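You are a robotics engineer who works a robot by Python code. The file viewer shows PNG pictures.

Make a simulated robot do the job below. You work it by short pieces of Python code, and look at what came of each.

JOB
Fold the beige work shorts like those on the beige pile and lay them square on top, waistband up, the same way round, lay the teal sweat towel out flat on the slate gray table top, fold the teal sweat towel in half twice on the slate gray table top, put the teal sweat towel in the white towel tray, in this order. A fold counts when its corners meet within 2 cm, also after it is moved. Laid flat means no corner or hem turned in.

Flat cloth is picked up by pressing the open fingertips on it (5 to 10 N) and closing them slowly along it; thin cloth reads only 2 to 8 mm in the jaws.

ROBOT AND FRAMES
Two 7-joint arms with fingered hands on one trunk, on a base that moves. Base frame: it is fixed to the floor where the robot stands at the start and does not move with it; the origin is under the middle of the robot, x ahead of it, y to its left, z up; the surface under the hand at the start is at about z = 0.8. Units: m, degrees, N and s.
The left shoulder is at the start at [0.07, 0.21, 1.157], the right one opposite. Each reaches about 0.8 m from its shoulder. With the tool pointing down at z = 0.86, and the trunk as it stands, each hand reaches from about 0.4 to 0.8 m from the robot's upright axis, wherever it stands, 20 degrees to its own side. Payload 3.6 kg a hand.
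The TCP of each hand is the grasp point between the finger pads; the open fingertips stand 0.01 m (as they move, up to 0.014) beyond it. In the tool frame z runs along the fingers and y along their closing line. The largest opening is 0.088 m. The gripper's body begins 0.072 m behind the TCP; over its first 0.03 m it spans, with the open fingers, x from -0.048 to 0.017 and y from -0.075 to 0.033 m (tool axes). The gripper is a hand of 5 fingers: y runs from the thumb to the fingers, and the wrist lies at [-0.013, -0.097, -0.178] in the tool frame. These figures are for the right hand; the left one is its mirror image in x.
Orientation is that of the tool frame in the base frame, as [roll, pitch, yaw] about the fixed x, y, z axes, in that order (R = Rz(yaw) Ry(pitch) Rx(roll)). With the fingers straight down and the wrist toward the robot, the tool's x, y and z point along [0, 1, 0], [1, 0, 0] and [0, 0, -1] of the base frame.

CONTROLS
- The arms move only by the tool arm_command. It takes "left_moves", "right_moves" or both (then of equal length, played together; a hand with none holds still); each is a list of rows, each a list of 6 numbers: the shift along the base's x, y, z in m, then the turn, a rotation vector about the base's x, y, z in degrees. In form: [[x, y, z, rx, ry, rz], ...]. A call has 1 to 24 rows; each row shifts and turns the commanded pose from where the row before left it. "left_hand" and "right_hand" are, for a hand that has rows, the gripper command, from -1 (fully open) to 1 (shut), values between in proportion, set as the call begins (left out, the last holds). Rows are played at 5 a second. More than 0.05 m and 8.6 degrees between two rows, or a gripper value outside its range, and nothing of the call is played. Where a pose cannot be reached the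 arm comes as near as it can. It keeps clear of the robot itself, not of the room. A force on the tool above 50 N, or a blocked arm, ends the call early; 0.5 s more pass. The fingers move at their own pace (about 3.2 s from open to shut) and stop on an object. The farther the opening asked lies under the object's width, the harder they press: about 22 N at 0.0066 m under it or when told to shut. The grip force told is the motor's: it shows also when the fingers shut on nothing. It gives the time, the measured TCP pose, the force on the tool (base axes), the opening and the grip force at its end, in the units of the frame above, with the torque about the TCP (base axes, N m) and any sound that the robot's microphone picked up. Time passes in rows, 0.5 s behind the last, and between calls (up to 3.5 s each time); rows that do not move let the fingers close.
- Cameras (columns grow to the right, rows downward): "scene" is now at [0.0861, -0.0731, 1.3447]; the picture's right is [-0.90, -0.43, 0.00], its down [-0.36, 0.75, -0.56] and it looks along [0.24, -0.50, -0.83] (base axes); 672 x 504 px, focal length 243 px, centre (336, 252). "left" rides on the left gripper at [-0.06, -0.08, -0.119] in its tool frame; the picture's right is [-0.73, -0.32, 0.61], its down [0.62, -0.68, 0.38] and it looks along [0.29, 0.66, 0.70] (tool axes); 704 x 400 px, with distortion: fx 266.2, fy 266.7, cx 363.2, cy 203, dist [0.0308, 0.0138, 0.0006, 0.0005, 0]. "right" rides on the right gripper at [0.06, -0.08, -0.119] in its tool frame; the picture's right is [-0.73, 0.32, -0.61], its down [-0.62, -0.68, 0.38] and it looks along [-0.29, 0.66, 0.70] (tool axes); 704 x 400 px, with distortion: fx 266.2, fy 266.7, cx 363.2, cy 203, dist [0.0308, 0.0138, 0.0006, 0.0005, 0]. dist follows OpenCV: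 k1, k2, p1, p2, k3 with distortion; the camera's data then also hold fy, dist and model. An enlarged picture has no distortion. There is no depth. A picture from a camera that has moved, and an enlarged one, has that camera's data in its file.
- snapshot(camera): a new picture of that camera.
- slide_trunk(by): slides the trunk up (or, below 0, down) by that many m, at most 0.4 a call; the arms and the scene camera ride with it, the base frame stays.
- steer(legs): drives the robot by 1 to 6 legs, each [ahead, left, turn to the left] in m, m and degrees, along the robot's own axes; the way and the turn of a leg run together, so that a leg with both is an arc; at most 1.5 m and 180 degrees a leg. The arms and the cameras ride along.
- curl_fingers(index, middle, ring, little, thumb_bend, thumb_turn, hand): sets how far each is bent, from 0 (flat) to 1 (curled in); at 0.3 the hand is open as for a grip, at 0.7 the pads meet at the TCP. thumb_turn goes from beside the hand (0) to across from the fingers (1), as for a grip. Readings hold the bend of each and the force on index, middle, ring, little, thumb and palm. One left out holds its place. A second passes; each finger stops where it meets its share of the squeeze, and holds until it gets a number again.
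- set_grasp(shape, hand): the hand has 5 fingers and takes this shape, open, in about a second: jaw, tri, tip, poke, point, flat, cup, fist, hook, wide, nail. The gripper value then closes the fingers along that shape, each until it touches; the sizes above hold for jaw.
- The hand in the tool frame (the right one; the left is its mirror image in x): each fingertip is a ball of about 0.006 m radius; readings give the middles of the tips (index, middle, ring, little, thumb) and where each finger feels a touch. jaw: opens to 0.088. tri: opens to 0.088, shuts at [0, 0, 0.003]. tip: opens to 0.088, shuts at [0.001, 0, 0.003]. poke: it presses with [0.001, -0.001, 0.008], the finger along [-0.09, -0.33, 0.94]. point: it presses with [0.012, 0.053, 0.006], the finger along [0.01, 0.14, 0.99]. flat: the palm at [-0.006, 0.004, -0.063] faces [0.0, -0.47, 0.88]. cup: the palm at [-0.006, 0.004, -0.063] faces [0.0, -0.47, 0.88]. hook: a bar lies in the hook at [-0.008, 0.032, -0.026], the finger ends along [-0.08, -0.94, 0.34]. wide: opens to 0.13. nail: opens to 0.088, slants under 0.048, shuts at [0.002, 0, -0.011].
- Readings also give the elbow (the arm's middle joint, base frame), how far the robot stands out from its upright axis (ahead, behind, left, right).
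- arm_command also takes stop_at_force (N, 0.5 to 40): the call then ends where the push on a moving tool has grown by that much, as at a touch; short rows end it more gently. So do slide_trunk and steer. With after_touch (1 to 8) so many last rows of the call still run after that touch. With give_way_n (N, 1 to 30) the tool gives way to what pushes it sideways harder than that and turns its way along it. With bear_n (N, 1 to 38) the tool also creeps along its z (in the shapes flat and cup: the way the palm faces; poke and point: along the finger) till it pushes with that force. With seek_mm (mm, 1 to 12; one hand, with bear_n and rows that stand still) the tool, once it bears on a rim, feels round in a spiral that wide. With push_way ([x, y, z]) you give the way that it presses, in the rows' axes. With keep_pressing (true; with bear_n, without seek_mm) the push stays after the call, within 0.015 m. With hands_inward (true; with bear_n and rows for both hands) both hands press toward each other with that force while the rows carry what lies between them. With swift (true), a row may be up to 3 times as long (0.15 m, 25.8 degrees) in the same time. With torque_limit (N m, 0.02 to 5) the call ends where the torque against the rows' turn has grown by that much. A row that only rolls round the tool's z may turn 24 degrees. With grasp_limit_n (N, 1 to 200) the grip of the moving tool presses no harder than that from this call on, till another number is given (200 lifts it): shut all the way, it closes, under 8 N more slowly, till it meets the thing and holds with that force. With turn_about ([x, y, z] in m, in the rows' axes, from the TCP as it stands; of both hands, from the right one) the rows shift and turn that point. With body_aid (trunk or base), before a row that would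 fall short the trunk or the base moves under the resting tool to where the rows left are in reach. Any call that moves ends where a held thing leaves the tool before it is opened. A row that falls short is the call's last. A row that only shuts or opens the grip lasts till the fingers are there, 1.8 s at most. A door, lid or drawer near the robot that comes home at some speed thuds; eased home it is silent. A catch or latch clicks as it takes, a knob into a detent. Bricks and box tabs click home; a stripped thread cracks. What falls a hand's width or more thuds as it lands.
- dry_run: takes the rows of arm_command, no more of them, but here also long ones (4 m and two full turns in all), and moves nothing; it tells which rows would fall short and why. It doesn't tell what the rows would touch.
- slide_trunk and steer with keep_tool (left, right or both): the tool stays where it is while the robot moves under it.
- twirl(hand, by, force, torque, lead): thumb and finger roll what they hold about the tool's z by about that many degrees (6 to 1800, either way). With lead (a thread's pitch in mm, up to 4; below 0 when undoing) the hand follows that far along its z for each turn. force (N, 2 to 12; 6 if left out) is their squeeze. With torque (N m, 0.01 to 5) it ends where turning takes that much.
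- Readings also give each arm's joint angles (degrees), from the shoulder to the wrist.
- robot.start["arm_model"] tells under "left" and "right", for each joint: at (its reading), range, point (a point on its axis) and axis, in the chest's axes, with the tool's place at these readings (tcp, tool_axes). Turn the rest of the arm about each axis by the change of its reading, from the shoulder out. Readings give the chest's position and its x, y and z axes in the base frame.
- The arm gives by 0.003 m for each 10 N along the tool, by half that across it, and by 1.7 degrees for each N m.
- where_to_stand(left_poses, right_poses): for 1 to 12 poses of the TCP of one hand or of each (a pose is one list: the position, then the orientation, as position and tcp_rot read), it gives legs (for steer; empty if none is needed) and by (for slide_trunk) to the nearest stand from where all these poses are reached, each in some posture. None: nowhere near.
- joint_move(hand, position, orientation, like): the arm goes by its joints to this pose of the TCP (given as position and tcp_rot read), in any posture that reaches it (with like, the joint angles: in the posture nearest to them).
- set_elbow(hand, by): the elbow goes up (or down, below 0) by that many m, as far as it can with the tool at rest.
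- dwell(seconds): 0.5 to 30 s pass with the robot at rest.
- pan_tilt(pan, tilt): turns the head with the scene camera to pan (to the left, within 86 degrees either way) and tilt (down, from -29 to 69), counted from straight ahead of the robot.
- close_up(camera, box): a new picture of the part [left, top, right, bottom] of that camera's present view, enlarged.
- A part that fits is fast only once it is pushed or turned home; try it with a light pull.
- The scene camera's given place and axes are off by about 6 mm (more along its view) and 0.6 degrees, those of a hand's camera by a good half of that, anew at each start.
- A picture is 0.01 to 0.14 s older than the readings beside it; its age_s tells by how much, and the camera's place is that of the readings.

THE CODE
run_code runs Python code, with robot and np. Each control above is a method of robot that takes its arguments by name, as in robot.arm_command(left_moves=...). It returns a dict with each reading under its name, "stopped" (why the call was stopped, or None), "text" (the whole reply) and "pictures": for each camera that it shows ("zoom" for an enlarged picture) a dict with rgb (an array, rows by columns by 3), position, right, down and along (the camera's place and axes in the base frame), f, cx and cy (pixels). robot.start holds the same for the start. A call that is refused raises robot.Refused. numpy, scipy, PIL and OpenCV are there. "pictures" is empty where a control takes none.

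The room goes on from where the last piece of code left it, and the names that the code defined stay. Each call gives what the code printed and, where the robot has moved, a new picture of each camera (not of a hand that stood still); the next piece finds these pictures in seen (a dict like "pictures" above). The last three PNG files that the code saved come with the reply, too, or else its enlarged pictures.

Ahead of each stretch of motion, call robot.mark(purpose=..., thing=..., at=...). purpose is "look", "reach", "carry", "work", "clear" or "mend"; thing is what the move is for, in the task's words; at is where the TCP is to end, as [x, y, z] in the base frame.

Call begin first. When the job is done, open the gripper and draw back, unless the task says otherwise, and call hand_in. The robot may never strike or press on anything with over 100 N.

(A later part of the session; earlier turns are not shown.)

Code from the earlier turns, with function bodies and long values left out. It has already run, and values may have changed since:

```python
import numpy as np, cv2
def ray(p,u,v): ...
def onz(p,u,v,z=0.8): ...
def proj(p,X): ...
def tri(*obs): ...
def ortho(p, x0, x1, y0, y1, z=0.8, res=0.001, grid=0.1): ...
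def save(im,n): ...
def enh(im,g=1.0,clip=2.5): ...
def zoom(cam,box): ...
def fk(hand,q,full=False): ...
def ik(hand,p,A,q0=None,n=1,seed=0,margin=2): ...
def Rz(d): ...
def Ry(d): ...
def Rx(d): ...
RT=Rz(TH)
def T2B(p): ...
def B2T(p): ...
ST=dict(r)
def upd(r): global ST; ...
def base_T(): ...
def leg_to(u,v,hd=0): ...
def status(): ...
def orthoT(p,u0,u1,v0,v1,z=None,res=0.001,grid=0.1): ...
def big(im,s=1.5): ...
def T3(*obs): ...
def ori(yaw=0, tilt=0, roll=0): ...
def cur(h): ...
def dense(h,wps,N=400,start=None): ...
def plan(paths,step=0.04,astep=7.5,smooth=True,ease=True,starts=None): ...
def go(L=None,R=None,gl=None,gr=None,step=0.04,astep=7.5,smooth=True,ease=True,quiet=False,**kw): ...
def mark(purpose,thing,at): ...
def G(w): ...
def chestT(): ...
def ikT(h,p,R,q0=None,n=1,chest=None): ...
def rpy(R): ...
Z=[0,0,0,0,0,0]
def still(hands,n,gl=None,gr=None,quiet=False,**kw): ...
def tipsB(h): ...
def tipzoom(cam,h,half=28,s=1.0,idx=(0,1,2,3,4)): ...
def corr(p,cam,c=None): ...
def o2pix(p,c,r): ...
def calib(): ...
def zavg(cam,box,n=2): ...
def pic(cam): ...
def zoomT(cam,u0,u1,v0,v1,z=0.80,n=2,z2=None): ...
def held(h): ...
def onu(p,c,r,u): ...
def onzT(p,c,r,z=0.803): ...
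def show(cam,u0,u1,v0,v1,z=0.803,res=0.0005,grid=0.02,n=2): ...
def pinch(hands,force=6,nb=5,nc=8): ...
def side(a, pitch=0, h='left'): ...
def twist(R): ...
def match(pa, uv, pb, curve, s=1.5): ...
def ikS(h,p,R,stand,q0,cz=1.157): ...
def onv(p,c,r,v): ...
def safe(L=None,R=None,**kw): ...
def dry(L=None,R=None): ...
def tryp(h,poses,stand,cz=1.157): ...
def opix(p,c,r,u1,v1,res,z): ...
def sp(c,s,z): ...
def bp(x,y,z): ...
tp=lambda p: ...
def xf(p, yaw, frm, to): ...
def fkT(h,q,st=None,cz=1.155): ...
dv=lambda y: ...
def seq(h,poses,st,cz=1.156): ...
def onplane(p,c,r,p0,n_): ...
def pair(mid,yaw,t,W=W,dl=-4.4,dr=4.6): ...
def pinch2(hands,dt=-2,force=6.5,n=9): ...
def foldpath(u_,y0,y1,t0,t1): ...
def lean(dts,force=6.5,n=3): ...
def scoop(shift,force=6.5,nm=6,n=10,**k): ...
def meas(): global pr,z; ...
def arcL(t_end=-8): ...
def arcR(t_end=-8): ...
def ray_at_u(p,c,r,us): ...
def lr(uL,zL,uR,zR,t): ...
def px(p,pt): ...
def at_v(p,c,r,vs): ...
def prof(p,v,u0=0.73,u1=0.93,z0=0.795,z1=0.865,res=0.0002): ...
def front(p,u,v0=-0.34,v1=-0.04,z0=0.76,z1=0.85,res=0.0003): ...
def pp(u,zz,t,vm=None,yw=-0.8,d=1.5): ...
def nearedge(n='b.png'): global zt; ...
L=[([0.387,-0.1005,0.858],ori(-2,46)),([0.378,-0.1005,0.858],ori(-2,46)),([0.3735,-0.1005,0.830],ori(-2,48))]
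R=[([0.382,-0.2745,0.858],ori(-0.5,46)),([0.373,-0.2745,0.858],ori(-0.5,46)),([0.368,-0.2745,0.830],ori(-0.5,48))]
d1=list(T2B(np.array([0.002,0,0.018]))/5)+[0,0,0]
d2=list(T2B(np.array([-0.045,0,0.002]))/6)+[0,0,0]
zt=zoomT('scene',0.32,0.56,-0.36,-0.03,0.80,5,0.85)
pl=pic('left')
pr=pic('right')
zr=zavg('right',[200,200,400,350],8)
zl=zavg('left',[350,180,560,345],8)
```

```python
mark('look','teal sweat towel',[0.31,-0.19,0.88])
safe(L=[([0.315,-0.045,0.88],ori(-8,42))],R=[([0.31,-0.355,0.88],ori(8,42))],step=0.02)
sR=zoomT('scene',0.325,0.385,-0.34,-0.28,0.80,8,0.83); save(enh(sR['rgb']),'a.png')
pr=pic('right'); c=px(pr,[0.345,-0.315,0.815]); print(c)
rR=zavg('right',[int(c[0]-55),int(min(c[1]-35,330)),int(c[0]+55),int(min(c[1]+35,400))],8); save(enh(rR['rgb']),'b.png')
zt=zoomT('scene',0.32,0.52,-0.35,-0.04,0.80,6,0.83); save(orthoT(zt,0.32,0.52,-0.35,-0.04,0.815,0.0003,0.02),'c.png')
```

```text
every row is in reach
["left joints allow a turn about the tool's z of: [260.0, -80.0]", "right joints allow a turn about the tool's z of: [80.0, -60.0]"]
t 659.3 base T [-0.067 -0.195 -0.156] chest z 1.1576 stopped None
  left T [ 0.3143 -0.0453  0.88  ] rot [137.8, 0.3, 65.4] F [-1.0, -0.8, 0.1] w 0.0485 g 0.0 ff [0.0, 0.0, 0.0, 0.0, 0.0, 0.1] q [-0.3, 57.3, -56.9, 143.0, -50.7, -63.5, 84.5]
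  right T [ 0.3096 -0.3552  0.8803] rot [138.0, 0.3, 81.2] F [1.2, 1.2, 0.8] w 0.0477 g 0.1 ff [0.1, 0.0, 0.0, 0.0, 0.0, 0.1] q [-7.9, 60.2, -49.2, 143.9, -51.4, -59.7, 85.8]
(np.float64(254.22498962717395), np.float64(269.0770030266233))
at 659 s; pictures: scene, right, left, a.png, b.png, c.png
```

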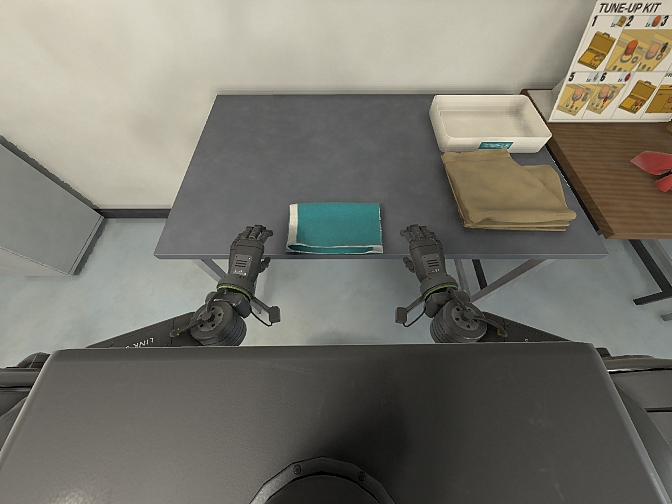

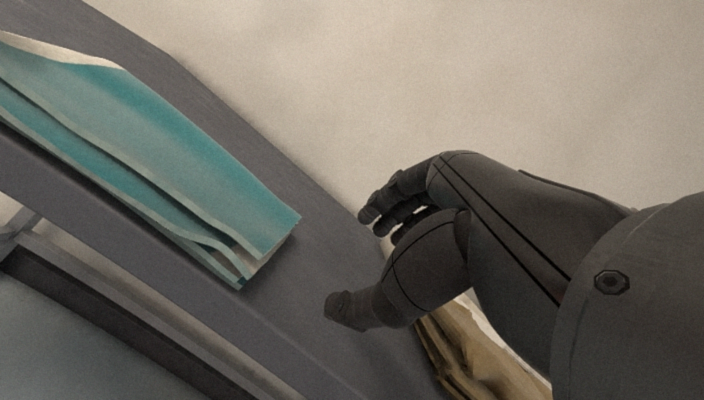

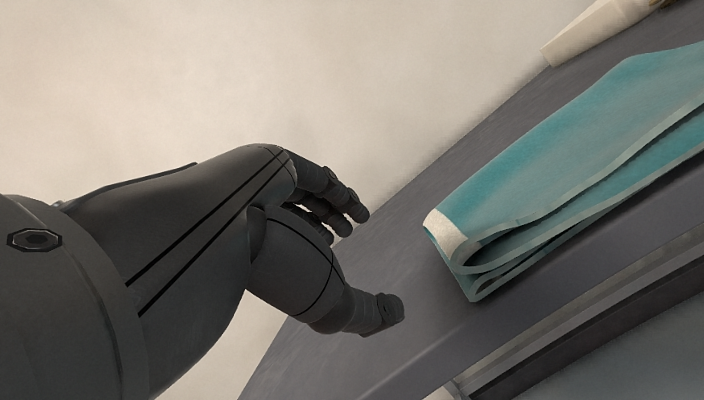

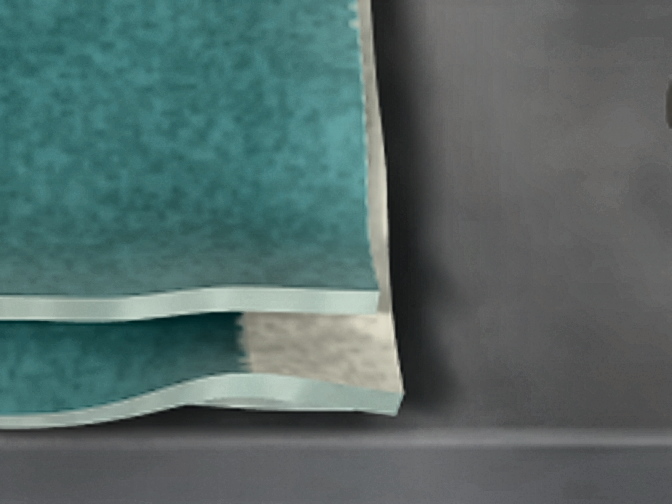

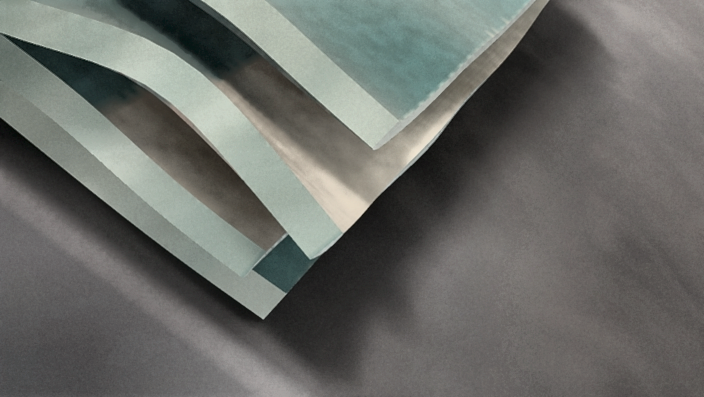

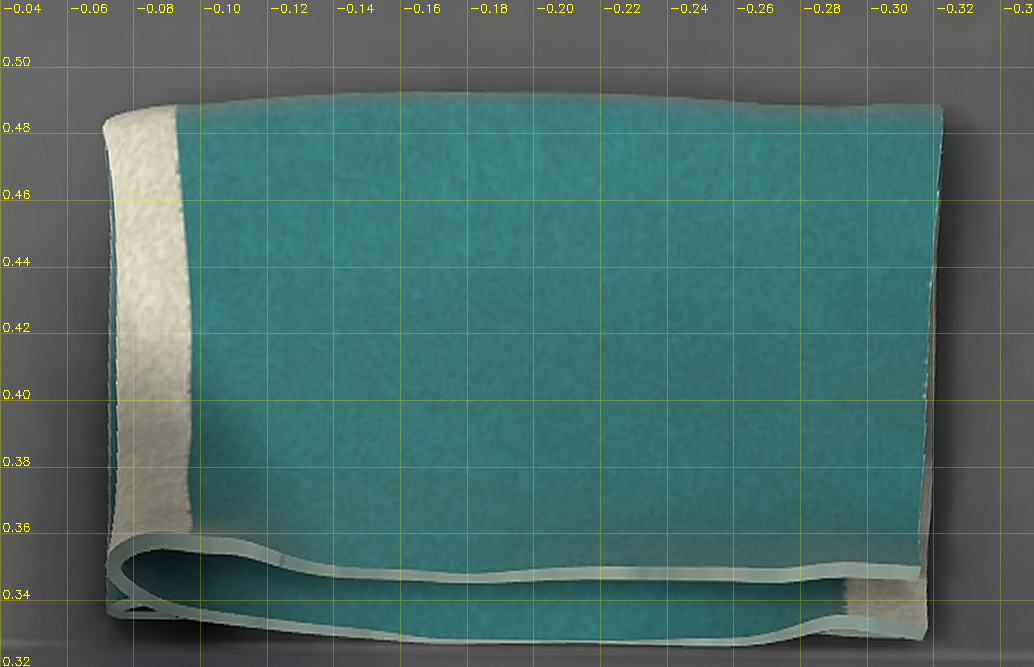

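```python
B_=T3((sR,378,301),(rR,387,135)); A_=T3((sR,401,403),(rR,327,246)); print('B',B_,'A',A_)
print('C',[np.round(onzT(rR,254,262,zz),4) for zz in (0.8065,0.808)],'D',np.round(onzT(rR,274,307,0.803),4))
print('|A-B|',np.linalg.norm((A_[0]-B_[0])[:2]))
sL=zoomT('scene',0.325,0.385,-0.11,-0.05,0.80,8,0.83); save(enh(sL['rgb']),'a.png')
lL=zavg('left',[425,232,535,308],8); save(enh(lL['rgb']),'b.png')
```

```text
B (array([ 0.3416, -0.3133,  0.8269]), array([0.0001, 0.0001])) A (array([ 0.3275, -0.3166,  0.8191]), array([0.0002, 0.0002]))
C [array([ 0.3369, -0.3114,  0.8065]), array([ 0.3345, -0.3114,  0.808 ])] D [ 0.3377 -0.3167  0.803 ]
|A-B| 0.014481022063376599
at 659 s; pictures: a.png, b.png
```

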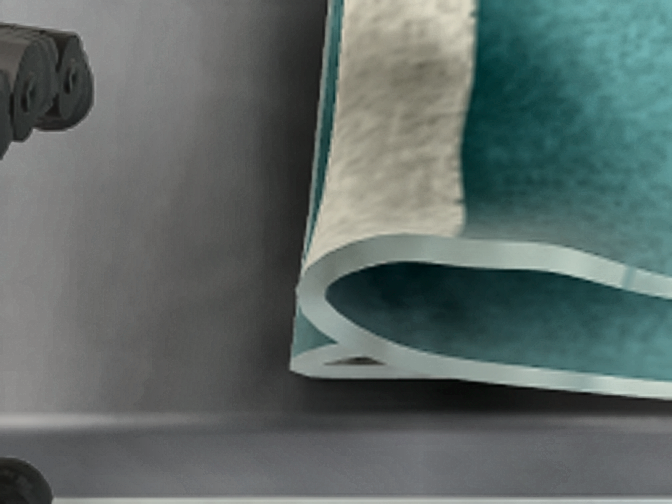

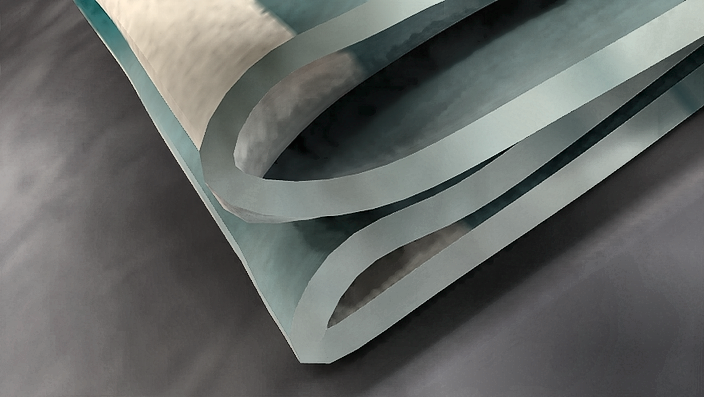

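```python
Wt=0.172; VM=-0.194
mark('reach','teal sweat towel',[0.346,VM,0.789])
wp=[pp(0.322,0.845,48,d=0.5),pp(0.343,0.81,50,d=0.5),pp(0.346,0.796,50,d=0.5)]
safe(L=[w[0] for w in wp],R=[w[1] for w in wp],gl=G(0.08),gr=G(0.08),step=0.018)
print(np.round(tipsB('left')@RT,4)); print(np.round(tipsB('right')@RT,4))
```

```text
every row is in reach
["left joints allow a turn about the tool's z of: [250.0, -80.0]", "right joints allow a turn about the tool's z of: [80.0, -250.0]"]
t 661.5 base T [-0.067 -0.195 -0.156] chest z 1.1571 stopped None
  left T [ 0.3477 -0.108   0.7957] rot [130.1, -0.3, 71.9] F [-1.5, -0.9, 0.8] w 0.0795 g 0.0 ff [0.1, 0.1, 0.0, 0.0, 0.0, 0.0] q [1.7, 33.8, -63.4, 115.3, -72.9, -64.4, 93.5]
  right T [ 0.3456 -0.2795  0.7957] rot [130.0, 0.0, 72.8] F [2.0, 0.1, 1.5] w 0.081 g 0.0 ff [0.0, 0.0, 0.0, 0.1, 0.0, 0.1] q [-3.4, 31.6, -57.8, 115.5, -75.4, -61.7, 92.5]
[[ 0.3788 -0.114   0.8289]
 [ 0.3799 -0.0993  0.8292]
 [ 0.3773 -0.0861  0.8308]
 [ 0.3657 -0.0725  0.839 ]
 [ 0.3189 -0.1079  0.7591]]
[[ 0.3779 -0.2742  0.8288]
 [ 0.3781 -0.2891  0.828 ]
 [ 0.3753 -0.3031  0.8308]
 [ 0.3628 -0.3161  0.8396]
 [ 0.316  -0.2797  0.759 ]]
at 662 s; pictures: scene, right, left
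```

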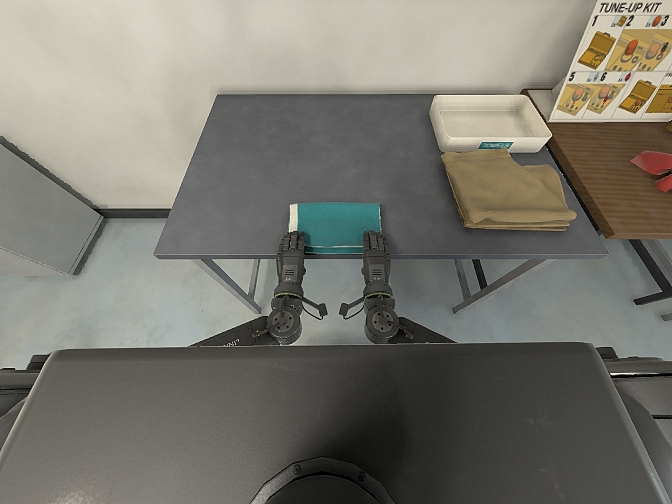

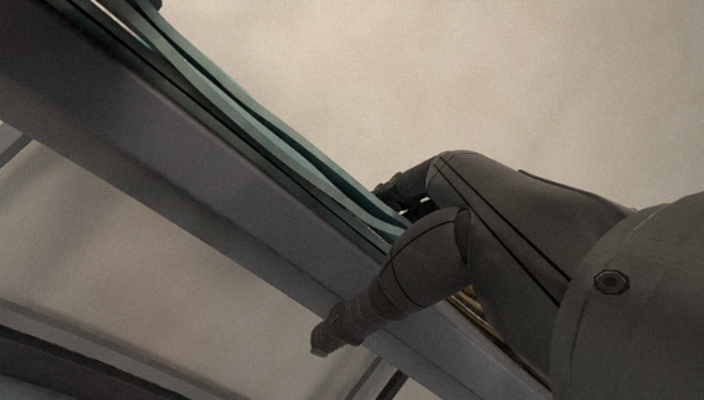

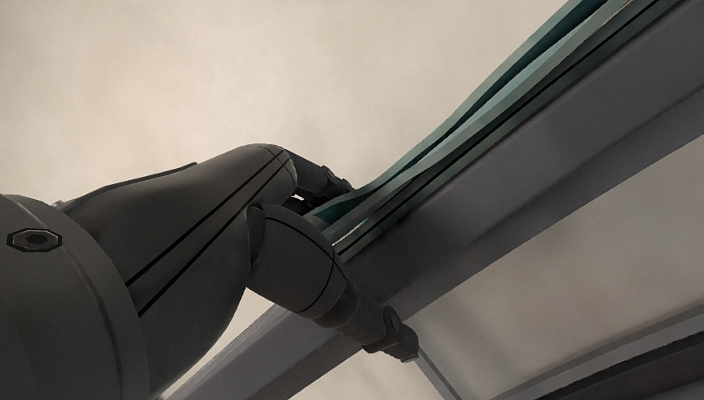

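```python
mark('work','teal sweat towel',[0.311,VM,0.787])
f0=[ST[h+'_contact_force'][2] for h in ('left','right')]
dz=list(np.array([0,0,-0.003]))+[0,0,0]
r=upd(robot.arm_command(left_moves=[dz]*3+[Z]*2,right_moves=[dz]*3+[Z]*2))
f=[ST[h+'_contact_force'][2]-a for h,a in zip(('left','right'),f0)]; print(f)
if min(f)>0.8 and max(f)<9:
    d=list(T2B(np.array([-0.035,0,0]))/7)+[0,0,0]
    r=upd(robot.arm_command(left_moves=[d]*7,right_moves=[d]*7))
status()
zt=zoomT('scene',0.27,0.52,-0.35,-0.04,0.80,4,0.83); save(orthoT(zt,0.27,0.50,-0.35,-0.04,0.812,0.0004,0.02),'c.png')
```

```text
[1.2, 1.7000000000000002]
t 665.8 base T [-0.067 -0.195 -0.156] chest z 1.1576 stopped None
  left T [ 0.3126 -0.1084  0.7871] rot [130.0, -0.3, 71.9] F [-0.9, -0.3, 1.9] w 0.0795 g 0.0 ff [0.0, 0.0, 0.0, 0.0, 0.1, 0.0] q [-2.7, 34.6, -65.3, 116.2, -78.4, -66.7, 95.8]
  right T [ 0.3097 -0.2798  0.7872] rot [129.9, 0.0, 72.8] F [2.4, 0.4, 3.3] w 0.0792 g 0.0 ff [0.0, 0.0, 0.1, 0.0, 0.0, 0.0] q [-7.1, 33.1, -60.7, 116.4, -80.6, -64.9, 95.5]
at 666 s; pictures: scene, right, left, c.png
```

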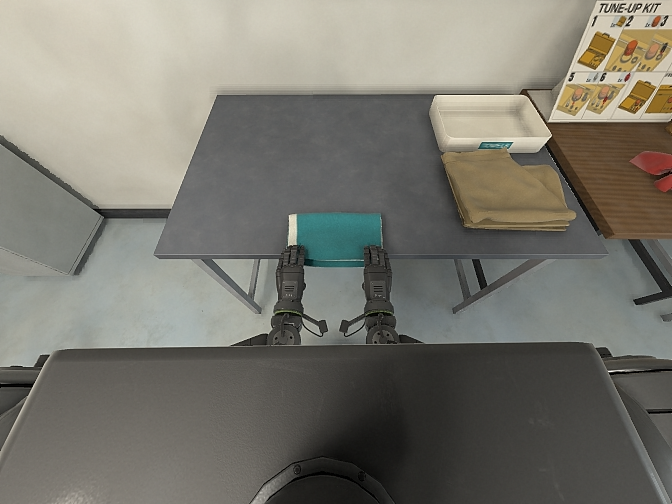

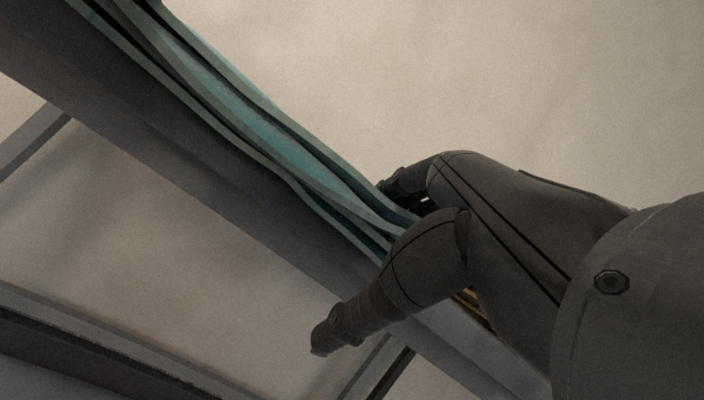

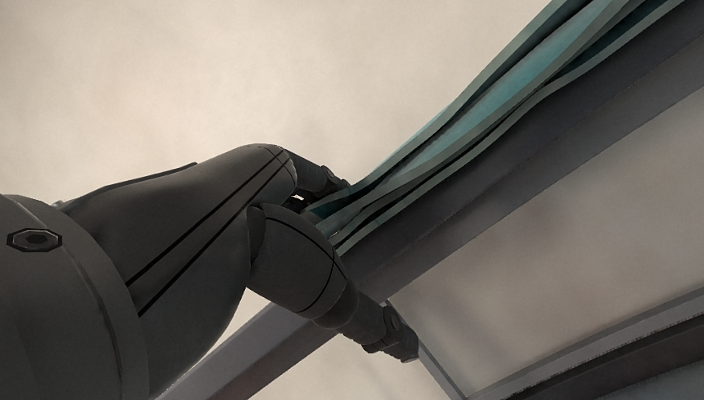

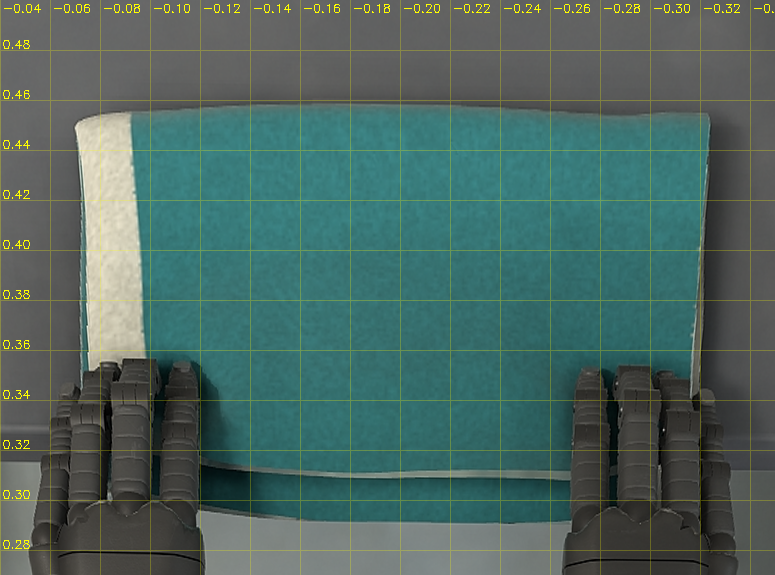

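```python
mark('reach','teal sweat towel',[0.336,VM,0.806])
safe(L=[pp(0.313,0.798,51,d=0.5)[0]],R=[pp(0.313,0.798,51,d=0.5)[1]],step=0.011,quiet=True)
wp=[pp(0.335,0.806,58,d=0.5)]
safe(L=[w[0] for w in wp],R=[w[1] for w in wp],gl=G(0.046),gr=G(0.046),step=0.005)
print(np.round(tipsB('left')@RT,4)); print(np.round(tipsB('right')@RT,4))
zr=zavg('right',[270,170,440,340],8); save((np.clip(zr['rgb']/120.0,0,1)**0.8*255).astype(np.uint8),'a.png')
zl=zavg('left',[300,170,470,340],8); save((np.clip(zl['rgb']/120.0,0,1)**0.8*255).astype(np.uint8),'b.png')
```

```text
every row is in reach
["left joints allow a turn about the tool's z of: [240.0, -80.0]", "right joints allow a turn about the tool's z of: [80.0, -240.0]"]
every row is in reach
["left joints allow a turn about the tool's z of: [240.0, -90.0]", "right joints allow a turn about the tool's z of: [90.0, -240.0]"]
t 668.7 base T [-0.067 -0.195 -0.156] chest z 1.1576 stopped None
  left T [ 0.3361 -0.1083  0.8065] rot [121.9, 0.0, 72.0] F [-2.0, -0.8, 0.3] w 0.0451 g 0.0 ff [0.0, 0.1, 0.0, 0.1, 0.1, 0.0] q [0.0, 33.6, -64.9, 112.7, -85.6, -66.6, 101.2]
  right T [ 0.3342 -0.2802  0.8065] rot [121.9, -0.1, 73.1] F [1.3, 0.9, 1.7] w 0.0448 g 0.0 ff [0.1, 0.1, 0.1, 0.1, 0.1, 0.0] q [-4.0, 32.4, -60.5, 113.0, -87.6, -64.5, 100.9]
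[[ 0.3536 -0.1135  0.8294]
 [ 0.3539 -0.0991  0.8292]
 [ 0.3526 -0.0857  0.8313]
 [ 0.3451 -0.0727  0.8379]
 [ 0.3239 -0.108   0.7803]]
[[ 0.352  -0.2752  0.8297]
 [ 0.3522 -0.2893  0.8292]
 [ 0.3496 -0.3034  0.8309]
 [ 0.3425 -0.3163  0.8382]
 [ 0.3195 -0.2798  0.7801]]
at 669 s; pictures: scene, right, left, a.png, b.png
```

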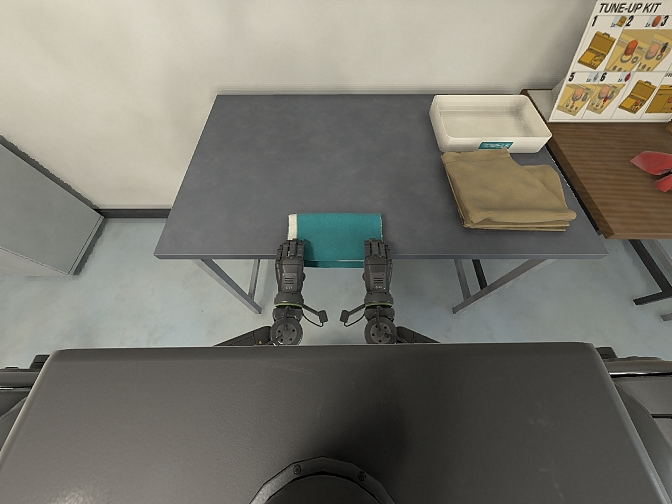

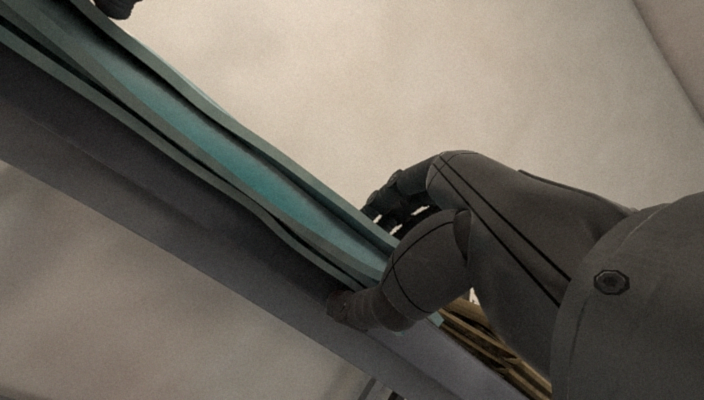

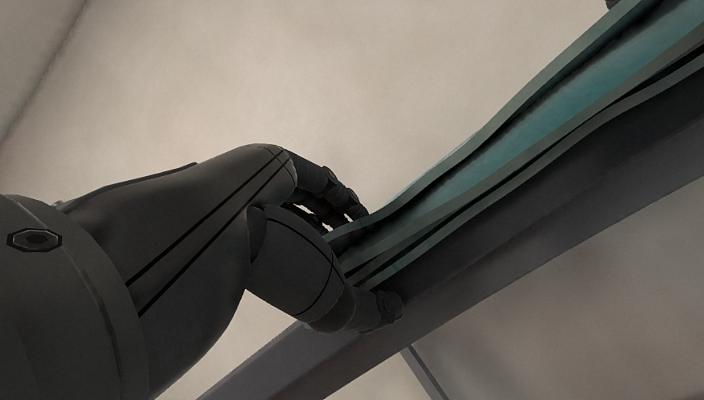

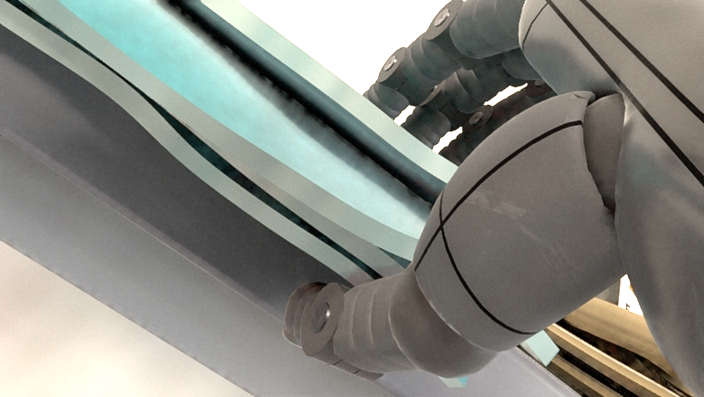

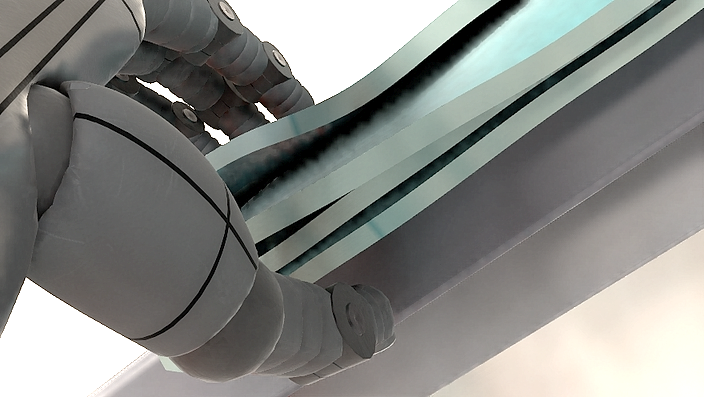

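```python
status()
```

```text
t 668.7 base T [-0.067 -0.195 -0.156] chest z 1.1576 stopped None
  left T [ 0.3361 -0.1083  0.8065] rot [121.9, 0.0, 72.0] F [-2.0, -0.8, 0.3] w 0.0451 g 0.0 ff [0.0, 0.1, 0.0, 0.1, 0.1, 0.0] q [0.0, 33.6, -64.9, 112.7, -85.6, -66.6, 101.2]
  right T [ 0.3342 -0.2802  0.8065] rot [121.9, -0.1, 73.1] F [1.3, 0.9, 1.7] w 0.0448 g 0.0 ff [0.1, 0.1, 0.1, 0.1, 0.1, 0.0] q [-4.0, 32.4, -60.5, 113.0, -87.6, -64.5, 100.9]
at 669 s; pictures: none, as the robot has not moved
```

```python
from PIL import Image
pl=pic('left');pr=pic('right');ps=pic('scene')
save(np.vstack([pl['rgb'],pr['rgb']]),'a.png'); save(ps['rgb'],'b.png')
print(tipsB('left')@RT); print(tipsB('right')@RT)
```

```text
[[ 0.3536 -0.1135  0.8294]
 [ 0.3539 -0.0991  0.8292]
 [ 0.3526 -0.0857  0.8313]
 [ 0.3451 -0.0727  0.8379]
 [ 0.3239 -0.108   0.7803]]
[[ 0.352  -0.2752  0.8297]
 [ 0.3522 -0.2893  0.8292]
 [ 0.3496 -0.3034  0.8309]
 [ 0.3425 -0.3163  0.8382]
 [ 0.3195 -0.2798  0.7801]]
at 669 s; pictures: a.png, b.png
```

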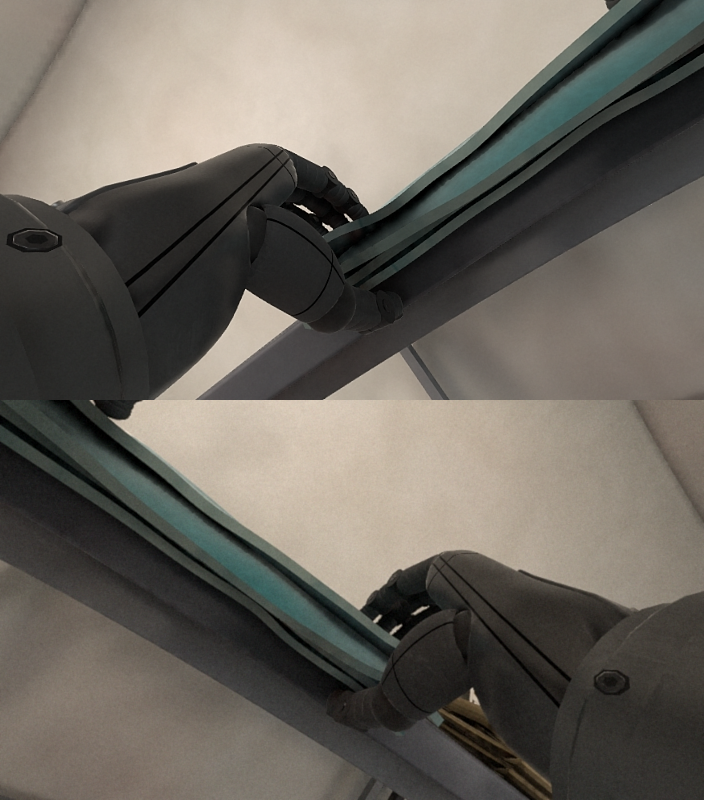

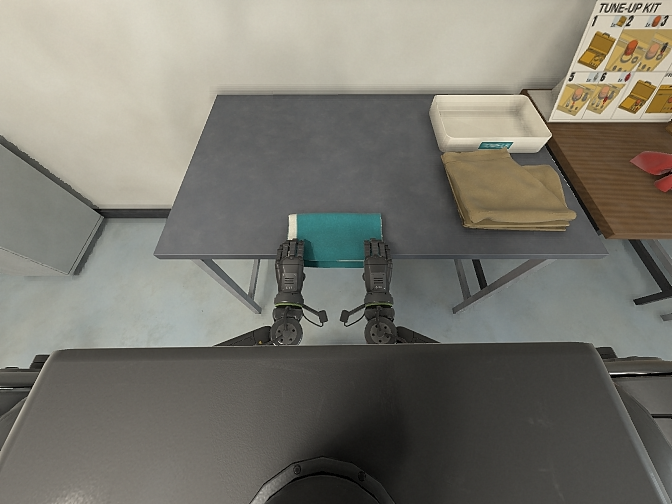

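```python
mark('reach','teal sweat towel',[0.326,-0.194,0.813])
row=list(T2B(np.array([-0.009,0,0.007]))/5)+[0,0,0]
r=upd(robot.arm_command(left_moves=[row]*5+[Z]*5,right_moves=[row]*5+[Z]*5,left_hand=1,right_hand=1))
status(); print(held('left'),held('right'))
print(tipsB('left')@RT); print(tipsB('right')@RT)
pl=zavg('left',[270,150,510,370],2);pr=zavg('right',[220,150,460,370],2)
save(enh(pl['rgb']),'a.png'); save(enh(pr['rgb']),'b.png')
```

```text
t 671.3 base T [-0.067 -0.195 -0.156] chest z 1.1577 stopped None
  left T [ 0.3266 -0.1084  0.815 ] rot [121.6, -0.2, 72.0] F [-1.2, -2.3, 5.1] w 0.0 g 23.1 ff [0.1, 0.0, 0.0, 0.0, 0.0, 0.0] q [-1.1, 34.3, -65.1, 115.0, -86.1, -67.2, 99.7]
  right T [ 0.3247 -0.2798  0.8153] rot [121.6, 0.1, 73.1] F [2.3, 1.6, 7.5] w 0.0 g 22.2 ff [0.0, 0.0, 0.0, 0.0, 0.0, 0.0] q [-5.2, 33.1, -60.7, 115.4, -88.1, -65.1, 99.5]
gap 0.0186/0.0186 grip 23.1 gap 0.0185/0.0168 grip 22.2
[[ 0.3341 -0.1138  0.8169]
 [ 0.3334 -0.0979  0.8176]
 [ 0.3301 -0.0845  0.8161]
 [ 0.3185 -0.0722  0.8206]
 [ 0.3229 -0.1074  0.802 ]]
[[ 0.3325 -0.2752  0.8183]
 [ 0.3303 -0.2923  0.8177]
 [ 0.3267 -0.3039  0.8163]
 [ 0.3151 -0.3162  0.8212]
 [ 0.3213 -0.2801  0.8035]]
at 671 s; pictures: scene, right, left, a.png, b.png
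```

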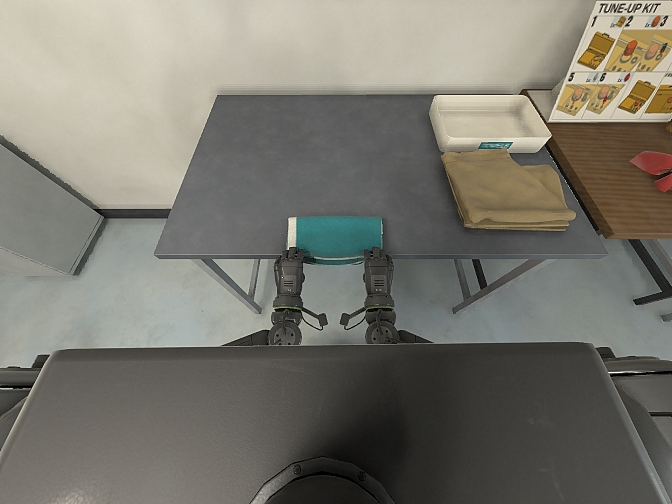

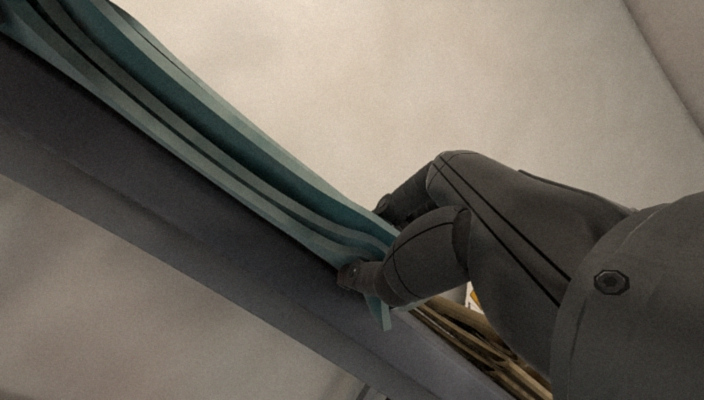

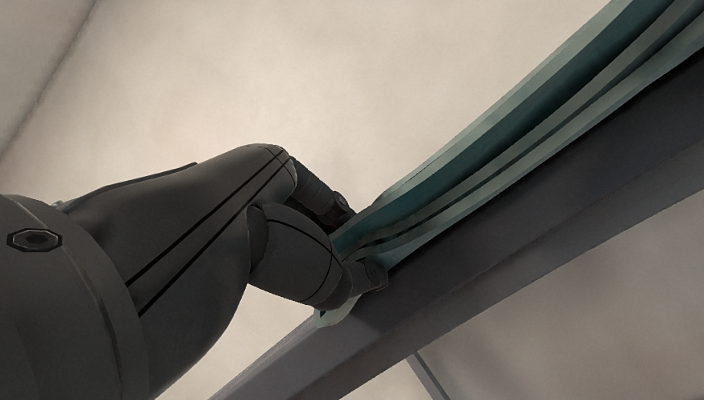

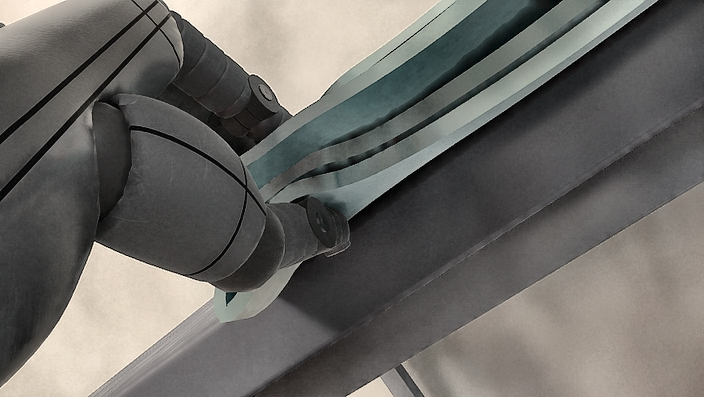

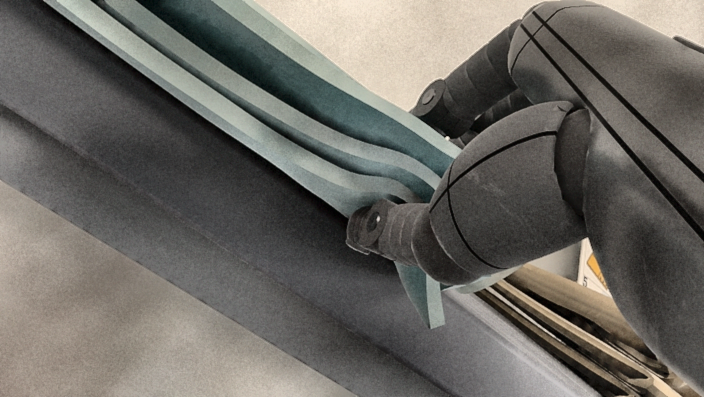

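```python
print(cur('left'),cur('right'))
VM=-0.194
lift=[pp(0.335,0.85,57),pp(0.37,0.92,54),pp(0.44,0.99,52),pp(0.53,1.035,50),pp(0.60,1.04,50)]
for i,h in enumerate(['left','right']): print(h,seq(h,[w[i] for w in lift],base_T()))
st=np.array([0.118,-0.61,-6])
lay=[pp(0.79,1.04,50,vm=-0.715),pp(0.885,0.97,50,vm=-0.715),pp(0.885,0.93,50,vm=-0.715),pp(0.85,0.885,45,vm=-0.715),pp(0.81,0.855,35,vm=-0.715),pp(0.79,0.842,28,vm=-0.715)]
for i,h in enumerate(['left','right']): print(h,seq(h,[w[i] for w in lay],st))
print(lift[0])
```

```text
(array([ 0.3266, -0.1084,  0.815 ]), array([[ 0.0219,  0.5238,  0.8516],
       [ 0.9998, -0.0145, -0.0168],
       [ 0.0035,  0.8517, -0.524 ]])) (array([ 0.3247, -0.2798,  0.8153]), array([[ 0.0027,  0.524 ,  0.8517],
       [ 1.    ,  0.0001, -0.0032],
       [-0.0017,  0.8517, -0.524 ]]))
left 0.0/36/123/-65 0.0/35/133/-65 0.0/28/132/-66 0.0/20/118/-63 0.0/16/101/-54
right 0.0/33/122/-62 0.0/31/133/-62 0.0/23/132/-64 0.0/16/118/-63 0.0/12/101/-55
left 0.0/3/96/-58 0.0/4/62/-41 0.0/3/56/-38 0.0/6/64/-42 0.0/8/73/-51 0.0/8/76/-56
right 0.0/23/98/-45 0.0/10/62/-22 0.0/6/56/-15 0.0/10/64/-21 0.0/15/75/-33 0.0/17/78/-41
(([np.float64(0.3362007475091665), np.float64(-0.10800838293519985), np.float64(0.85)], array([[ 0.0401,  0.5442,  0.838 ],
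       [ 0.9992, -0.0219, -0.0337],
       [ 0.    ,  0.8387, -0.5446]])), ([np.float64(0.33379925249083353), np.float64(-0.27999161706480014), np.float64(0.85)], array([[-0.0122,  0.5446,  0.8386],
       [ 0.9999,  0.0067,  0.0102],
       [ 0.    ,  0.8387, -0.5446]])))
at 671 s; pictures: none, as the robot has not moved
```

```python
mark('carry','teal sweat towel',[0.60,-0.194,1.04])
r=safe(L=[w[0] for w in lift],R=[w[1] for w in lift],step=0.025)
print(held('left'),held('right'))
```

```text
every row is in reach
["left joints allow a turn about the tool's z of: [70.0, -60.0]", "right joints allow a turn about the tool's z of: [60.0, -260.0]"]
t 676.1 base T [-0.067 -0.195 -0.156] chest z 1.1563 stopped None
  left T [ 0.6012 -0.108   1.0385] rot [130.3, 0.2, 70.8] F [-1.4, -0.9, 0.0] w 0.0 g 22.5 ff [0.0, 0.1, 0.1, 0.0, 0.0, 0.0] q [45.4, 22.3, -45.0, 102.9, -16.4, -58.1, 55.7]
  right T [ 0.5992 -0.2798  1.0375] rot [130.4, -0.1, 74.1] F [1.6, 0.9, 1.1] w 0.0 g 21.8 ff [0.0, 0.1, 0.0, 0.0, 0.0, 0.0] q [42.2, 19.7, -40.7, 103.5, -18.2, -58.5, 51.7]
gap 0.0179/0.0155 grip 22.5 gap 0.0192/0.0165 grip 21.8
at 676 s; pictures: scene, right, left
```

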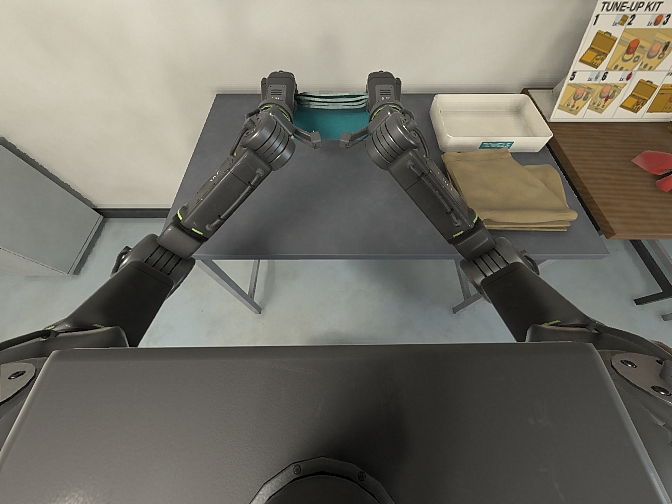

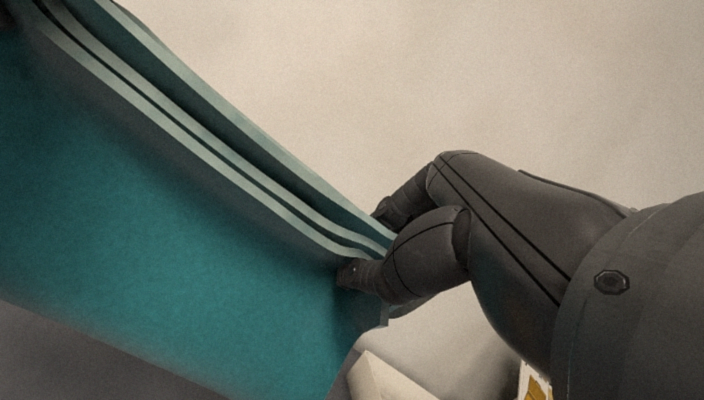

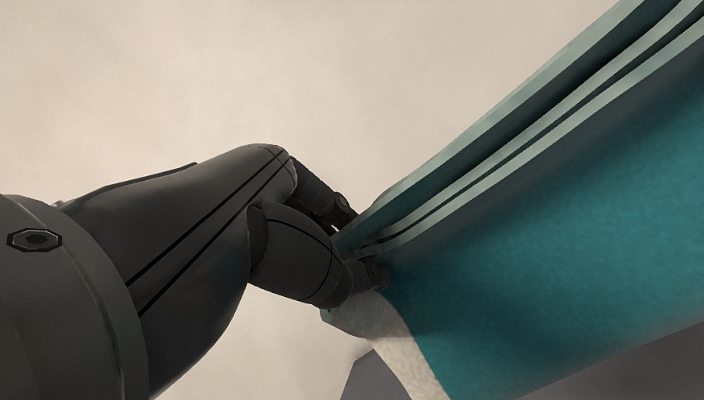

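```python
ps=zavg('scene',[255,55,415,175],2); save(ps['rgb'],'a.png')
pl=pic('left'); pr=pic('right')
def rayT(p,c,r):
    a=onzT(p,c,r,0.8); o=B2T(p['position']); d=a-o; return o,d/np.linalg.norm(d)
for p,c,r in [(pl,700,323),(pl,600,365),(pl,530,396),(pr,10,303),(pr,100,345),(pr,200,390)]:
    o,d=rayT(p,c,r); print(o.round(4),d.round(3),'slope',d[2]/d[0])
```

```text
[ 0.4579 -0.1625  1.0547] [ 0.738 -0.222 -0.637] slope -0.8629681854320763
[ 0.4579 -0.1625  1.0547] [ 0.757 -0.01  -0.653] slope -0.8622908800927138
[ 0.4579 -0.1625  1.0547] [ 0.747  0.177 -0.641] slope -0.8572783115657958
[ 0.4527 -0.2187  1.0545] [ 0.749  0.249 -0.614] slope -0.8199051084847079
[ 0.4527 -0.2187  1.0545] [ 0.765  0.065 -0.64 ] slope -0.8362670978083355
[ 0.4527 -0.2187  1.0545] [ 0.751 -0.198 -0.63 ] slope -0.8393364638406232
at 676 s; pictures: a.png
```

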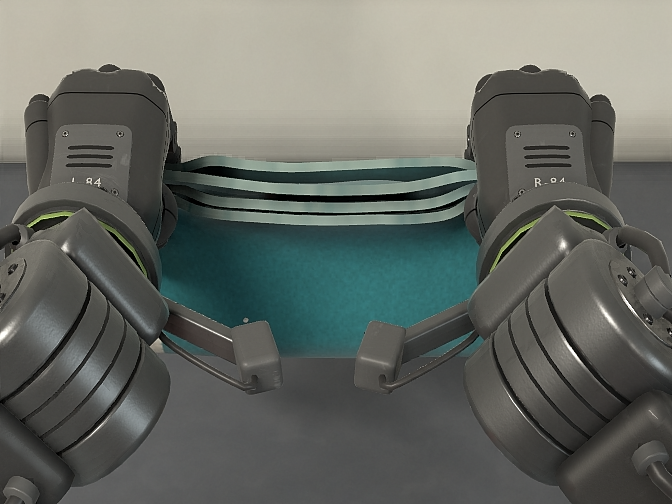

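```python
o,d=rayT(ps,320,357); print(o,d,d[2]/d[0])
s1=d[2]/d[0]
for o2,s2 in [((0.4579,1.0547),-0.862),((0.4527,1.0545),-0.833)]:
    u=(o2[1]-s2*o2[0]-o[2]+s1*o[0])/(s1-s2); print(u,o[2]+s1*(u-o[0]))
for r_ in (163,187,205,217):
    o,d=rayT(ps,320,r_); print(r_,d[2]/d[0])
print(leg_to(0.118,-0.61,-6), ST.get('stands out') , [k for k in ST.keys()])
```

```text
[ 0.0479 -0.1952  1.3554] [ 0.7939  0.0078 -0.608 ] -0.7657683687522897
0.5959173889460938 0.935729010728467
0.5880476450362083 0.9417554116848383
163 -0.5573377640397119
187 -0.5794089387237773
205 -0.5965605093594941
217 -0.6082931148215683
[0.20746722014500946, -0.40486433047433584, -5.843671928201815] [0.69, 0.27, 0.38, 0.37] ['stopped', 'text', 't', 'left_position', 'left_tcp_rot', 'left_contact_force', 'left_torque', 'left_gripper_width', 'left_grasp_force', 'left_shape', 'left_bend', 'left_finger forces', 'left_fingertips', 'left_joint angles', 'left_elbow', 'right_position', 'right_tcp_rot', 'right_contact_force', 'right_torque', 'right_gripper_width', 'right_grasp_force', 'right_shape', 'right_bend', 'right_finger forces', 'right_fingertips', 'right_joint angles', 'right_elbow', 'trunk travel left (down, up)', 'robot x, y, heading', 'stands out', 'chest position', 'chest axes', 'head pan, tilt', 'pictures', "left joints allow a turn about the tool's z of", "right joints allow a turn about the tool's z of", 'left_mean force', 'right_mean force', 'right_touch', 'left_touch', 'right hand out of reach, approached as far as the arm can', 'right_still pressing with', 'stopped in row 1 (left hand)', 'stopped in row 5 (right hand)']
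at 676 s; pictures: none, as the robot has not moved
```

```python
print(B2T(ST['left_elbow']),B2T(ST['right_elbow']))
mark('carry','teal sweat towel',[0.781,-0.68,1.04])
r=upd(robot.steer(legs=[leg_to(0.118,-0.61,-6)])); print(r['stopped']); status(); print(held('left'),held('right'))
```

```text
[0.2249 0.1167 0.966 ] [ 0.2175 -0.487   0.953 ]
None
t 679.2 base T [ 0.118 -0.603 -5.856] chest z 1.1563 stopped None
  left T [ 0.7923 -0.5918  1.0382] rot [130.4, 0.2, 65.0] F [-1.3, -1.1, -0.2] w 0.0 g 21.4 ff [0.1, 0.0, 0.0, 0.1, 0.0, 0.1] q [45.4, 22.3, -45.0, 102.8, -16.4, -58.1, 55.7]
  right T [ 0.7731 -0.7628  1.0371] rot [130.5, -0.1, 68.1] F [1.9, 0.7, 1.2] w 0.0 g 22.7 ff [0.0, 0.0, 0.0, 0.0, 0.1, 0.0] q [42.2, 19.7, -40.7, 103.4, -18.1, -58.5, 51.7]
gap 0.0179/0.0155 grip 21.4 gap 0.0192/0.0165 grip 22.7
at 679 s; pictures: scene, right, left
```

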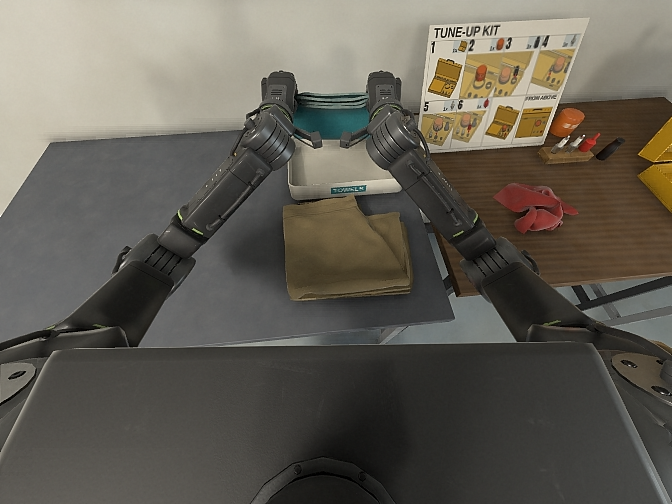

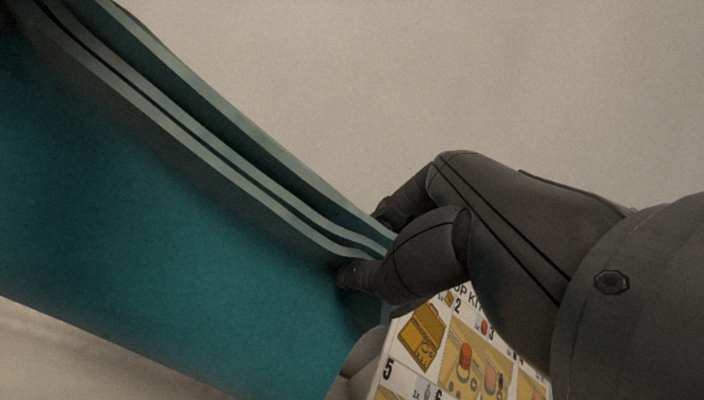

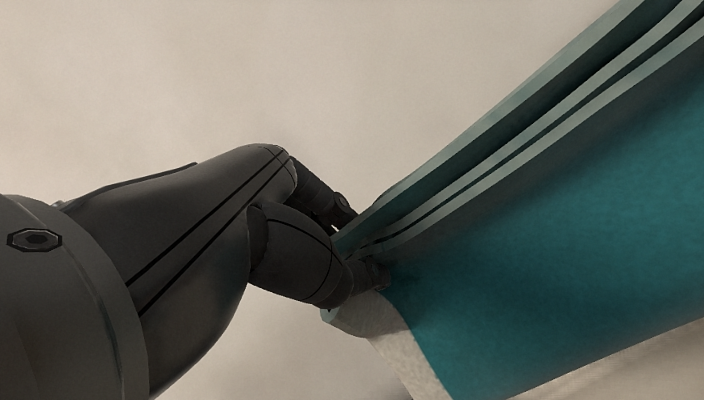

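```python
ps=zavg('scene',[250,90,450,240],2); save(ps['rgb'],'a.png')
save(orthoT(ps,0.62,0.98,-0.95,-0.48,0.858,0.0006,0.05),'b.png')
```

```text
at 679 s; pictures: a.png, b.png
```

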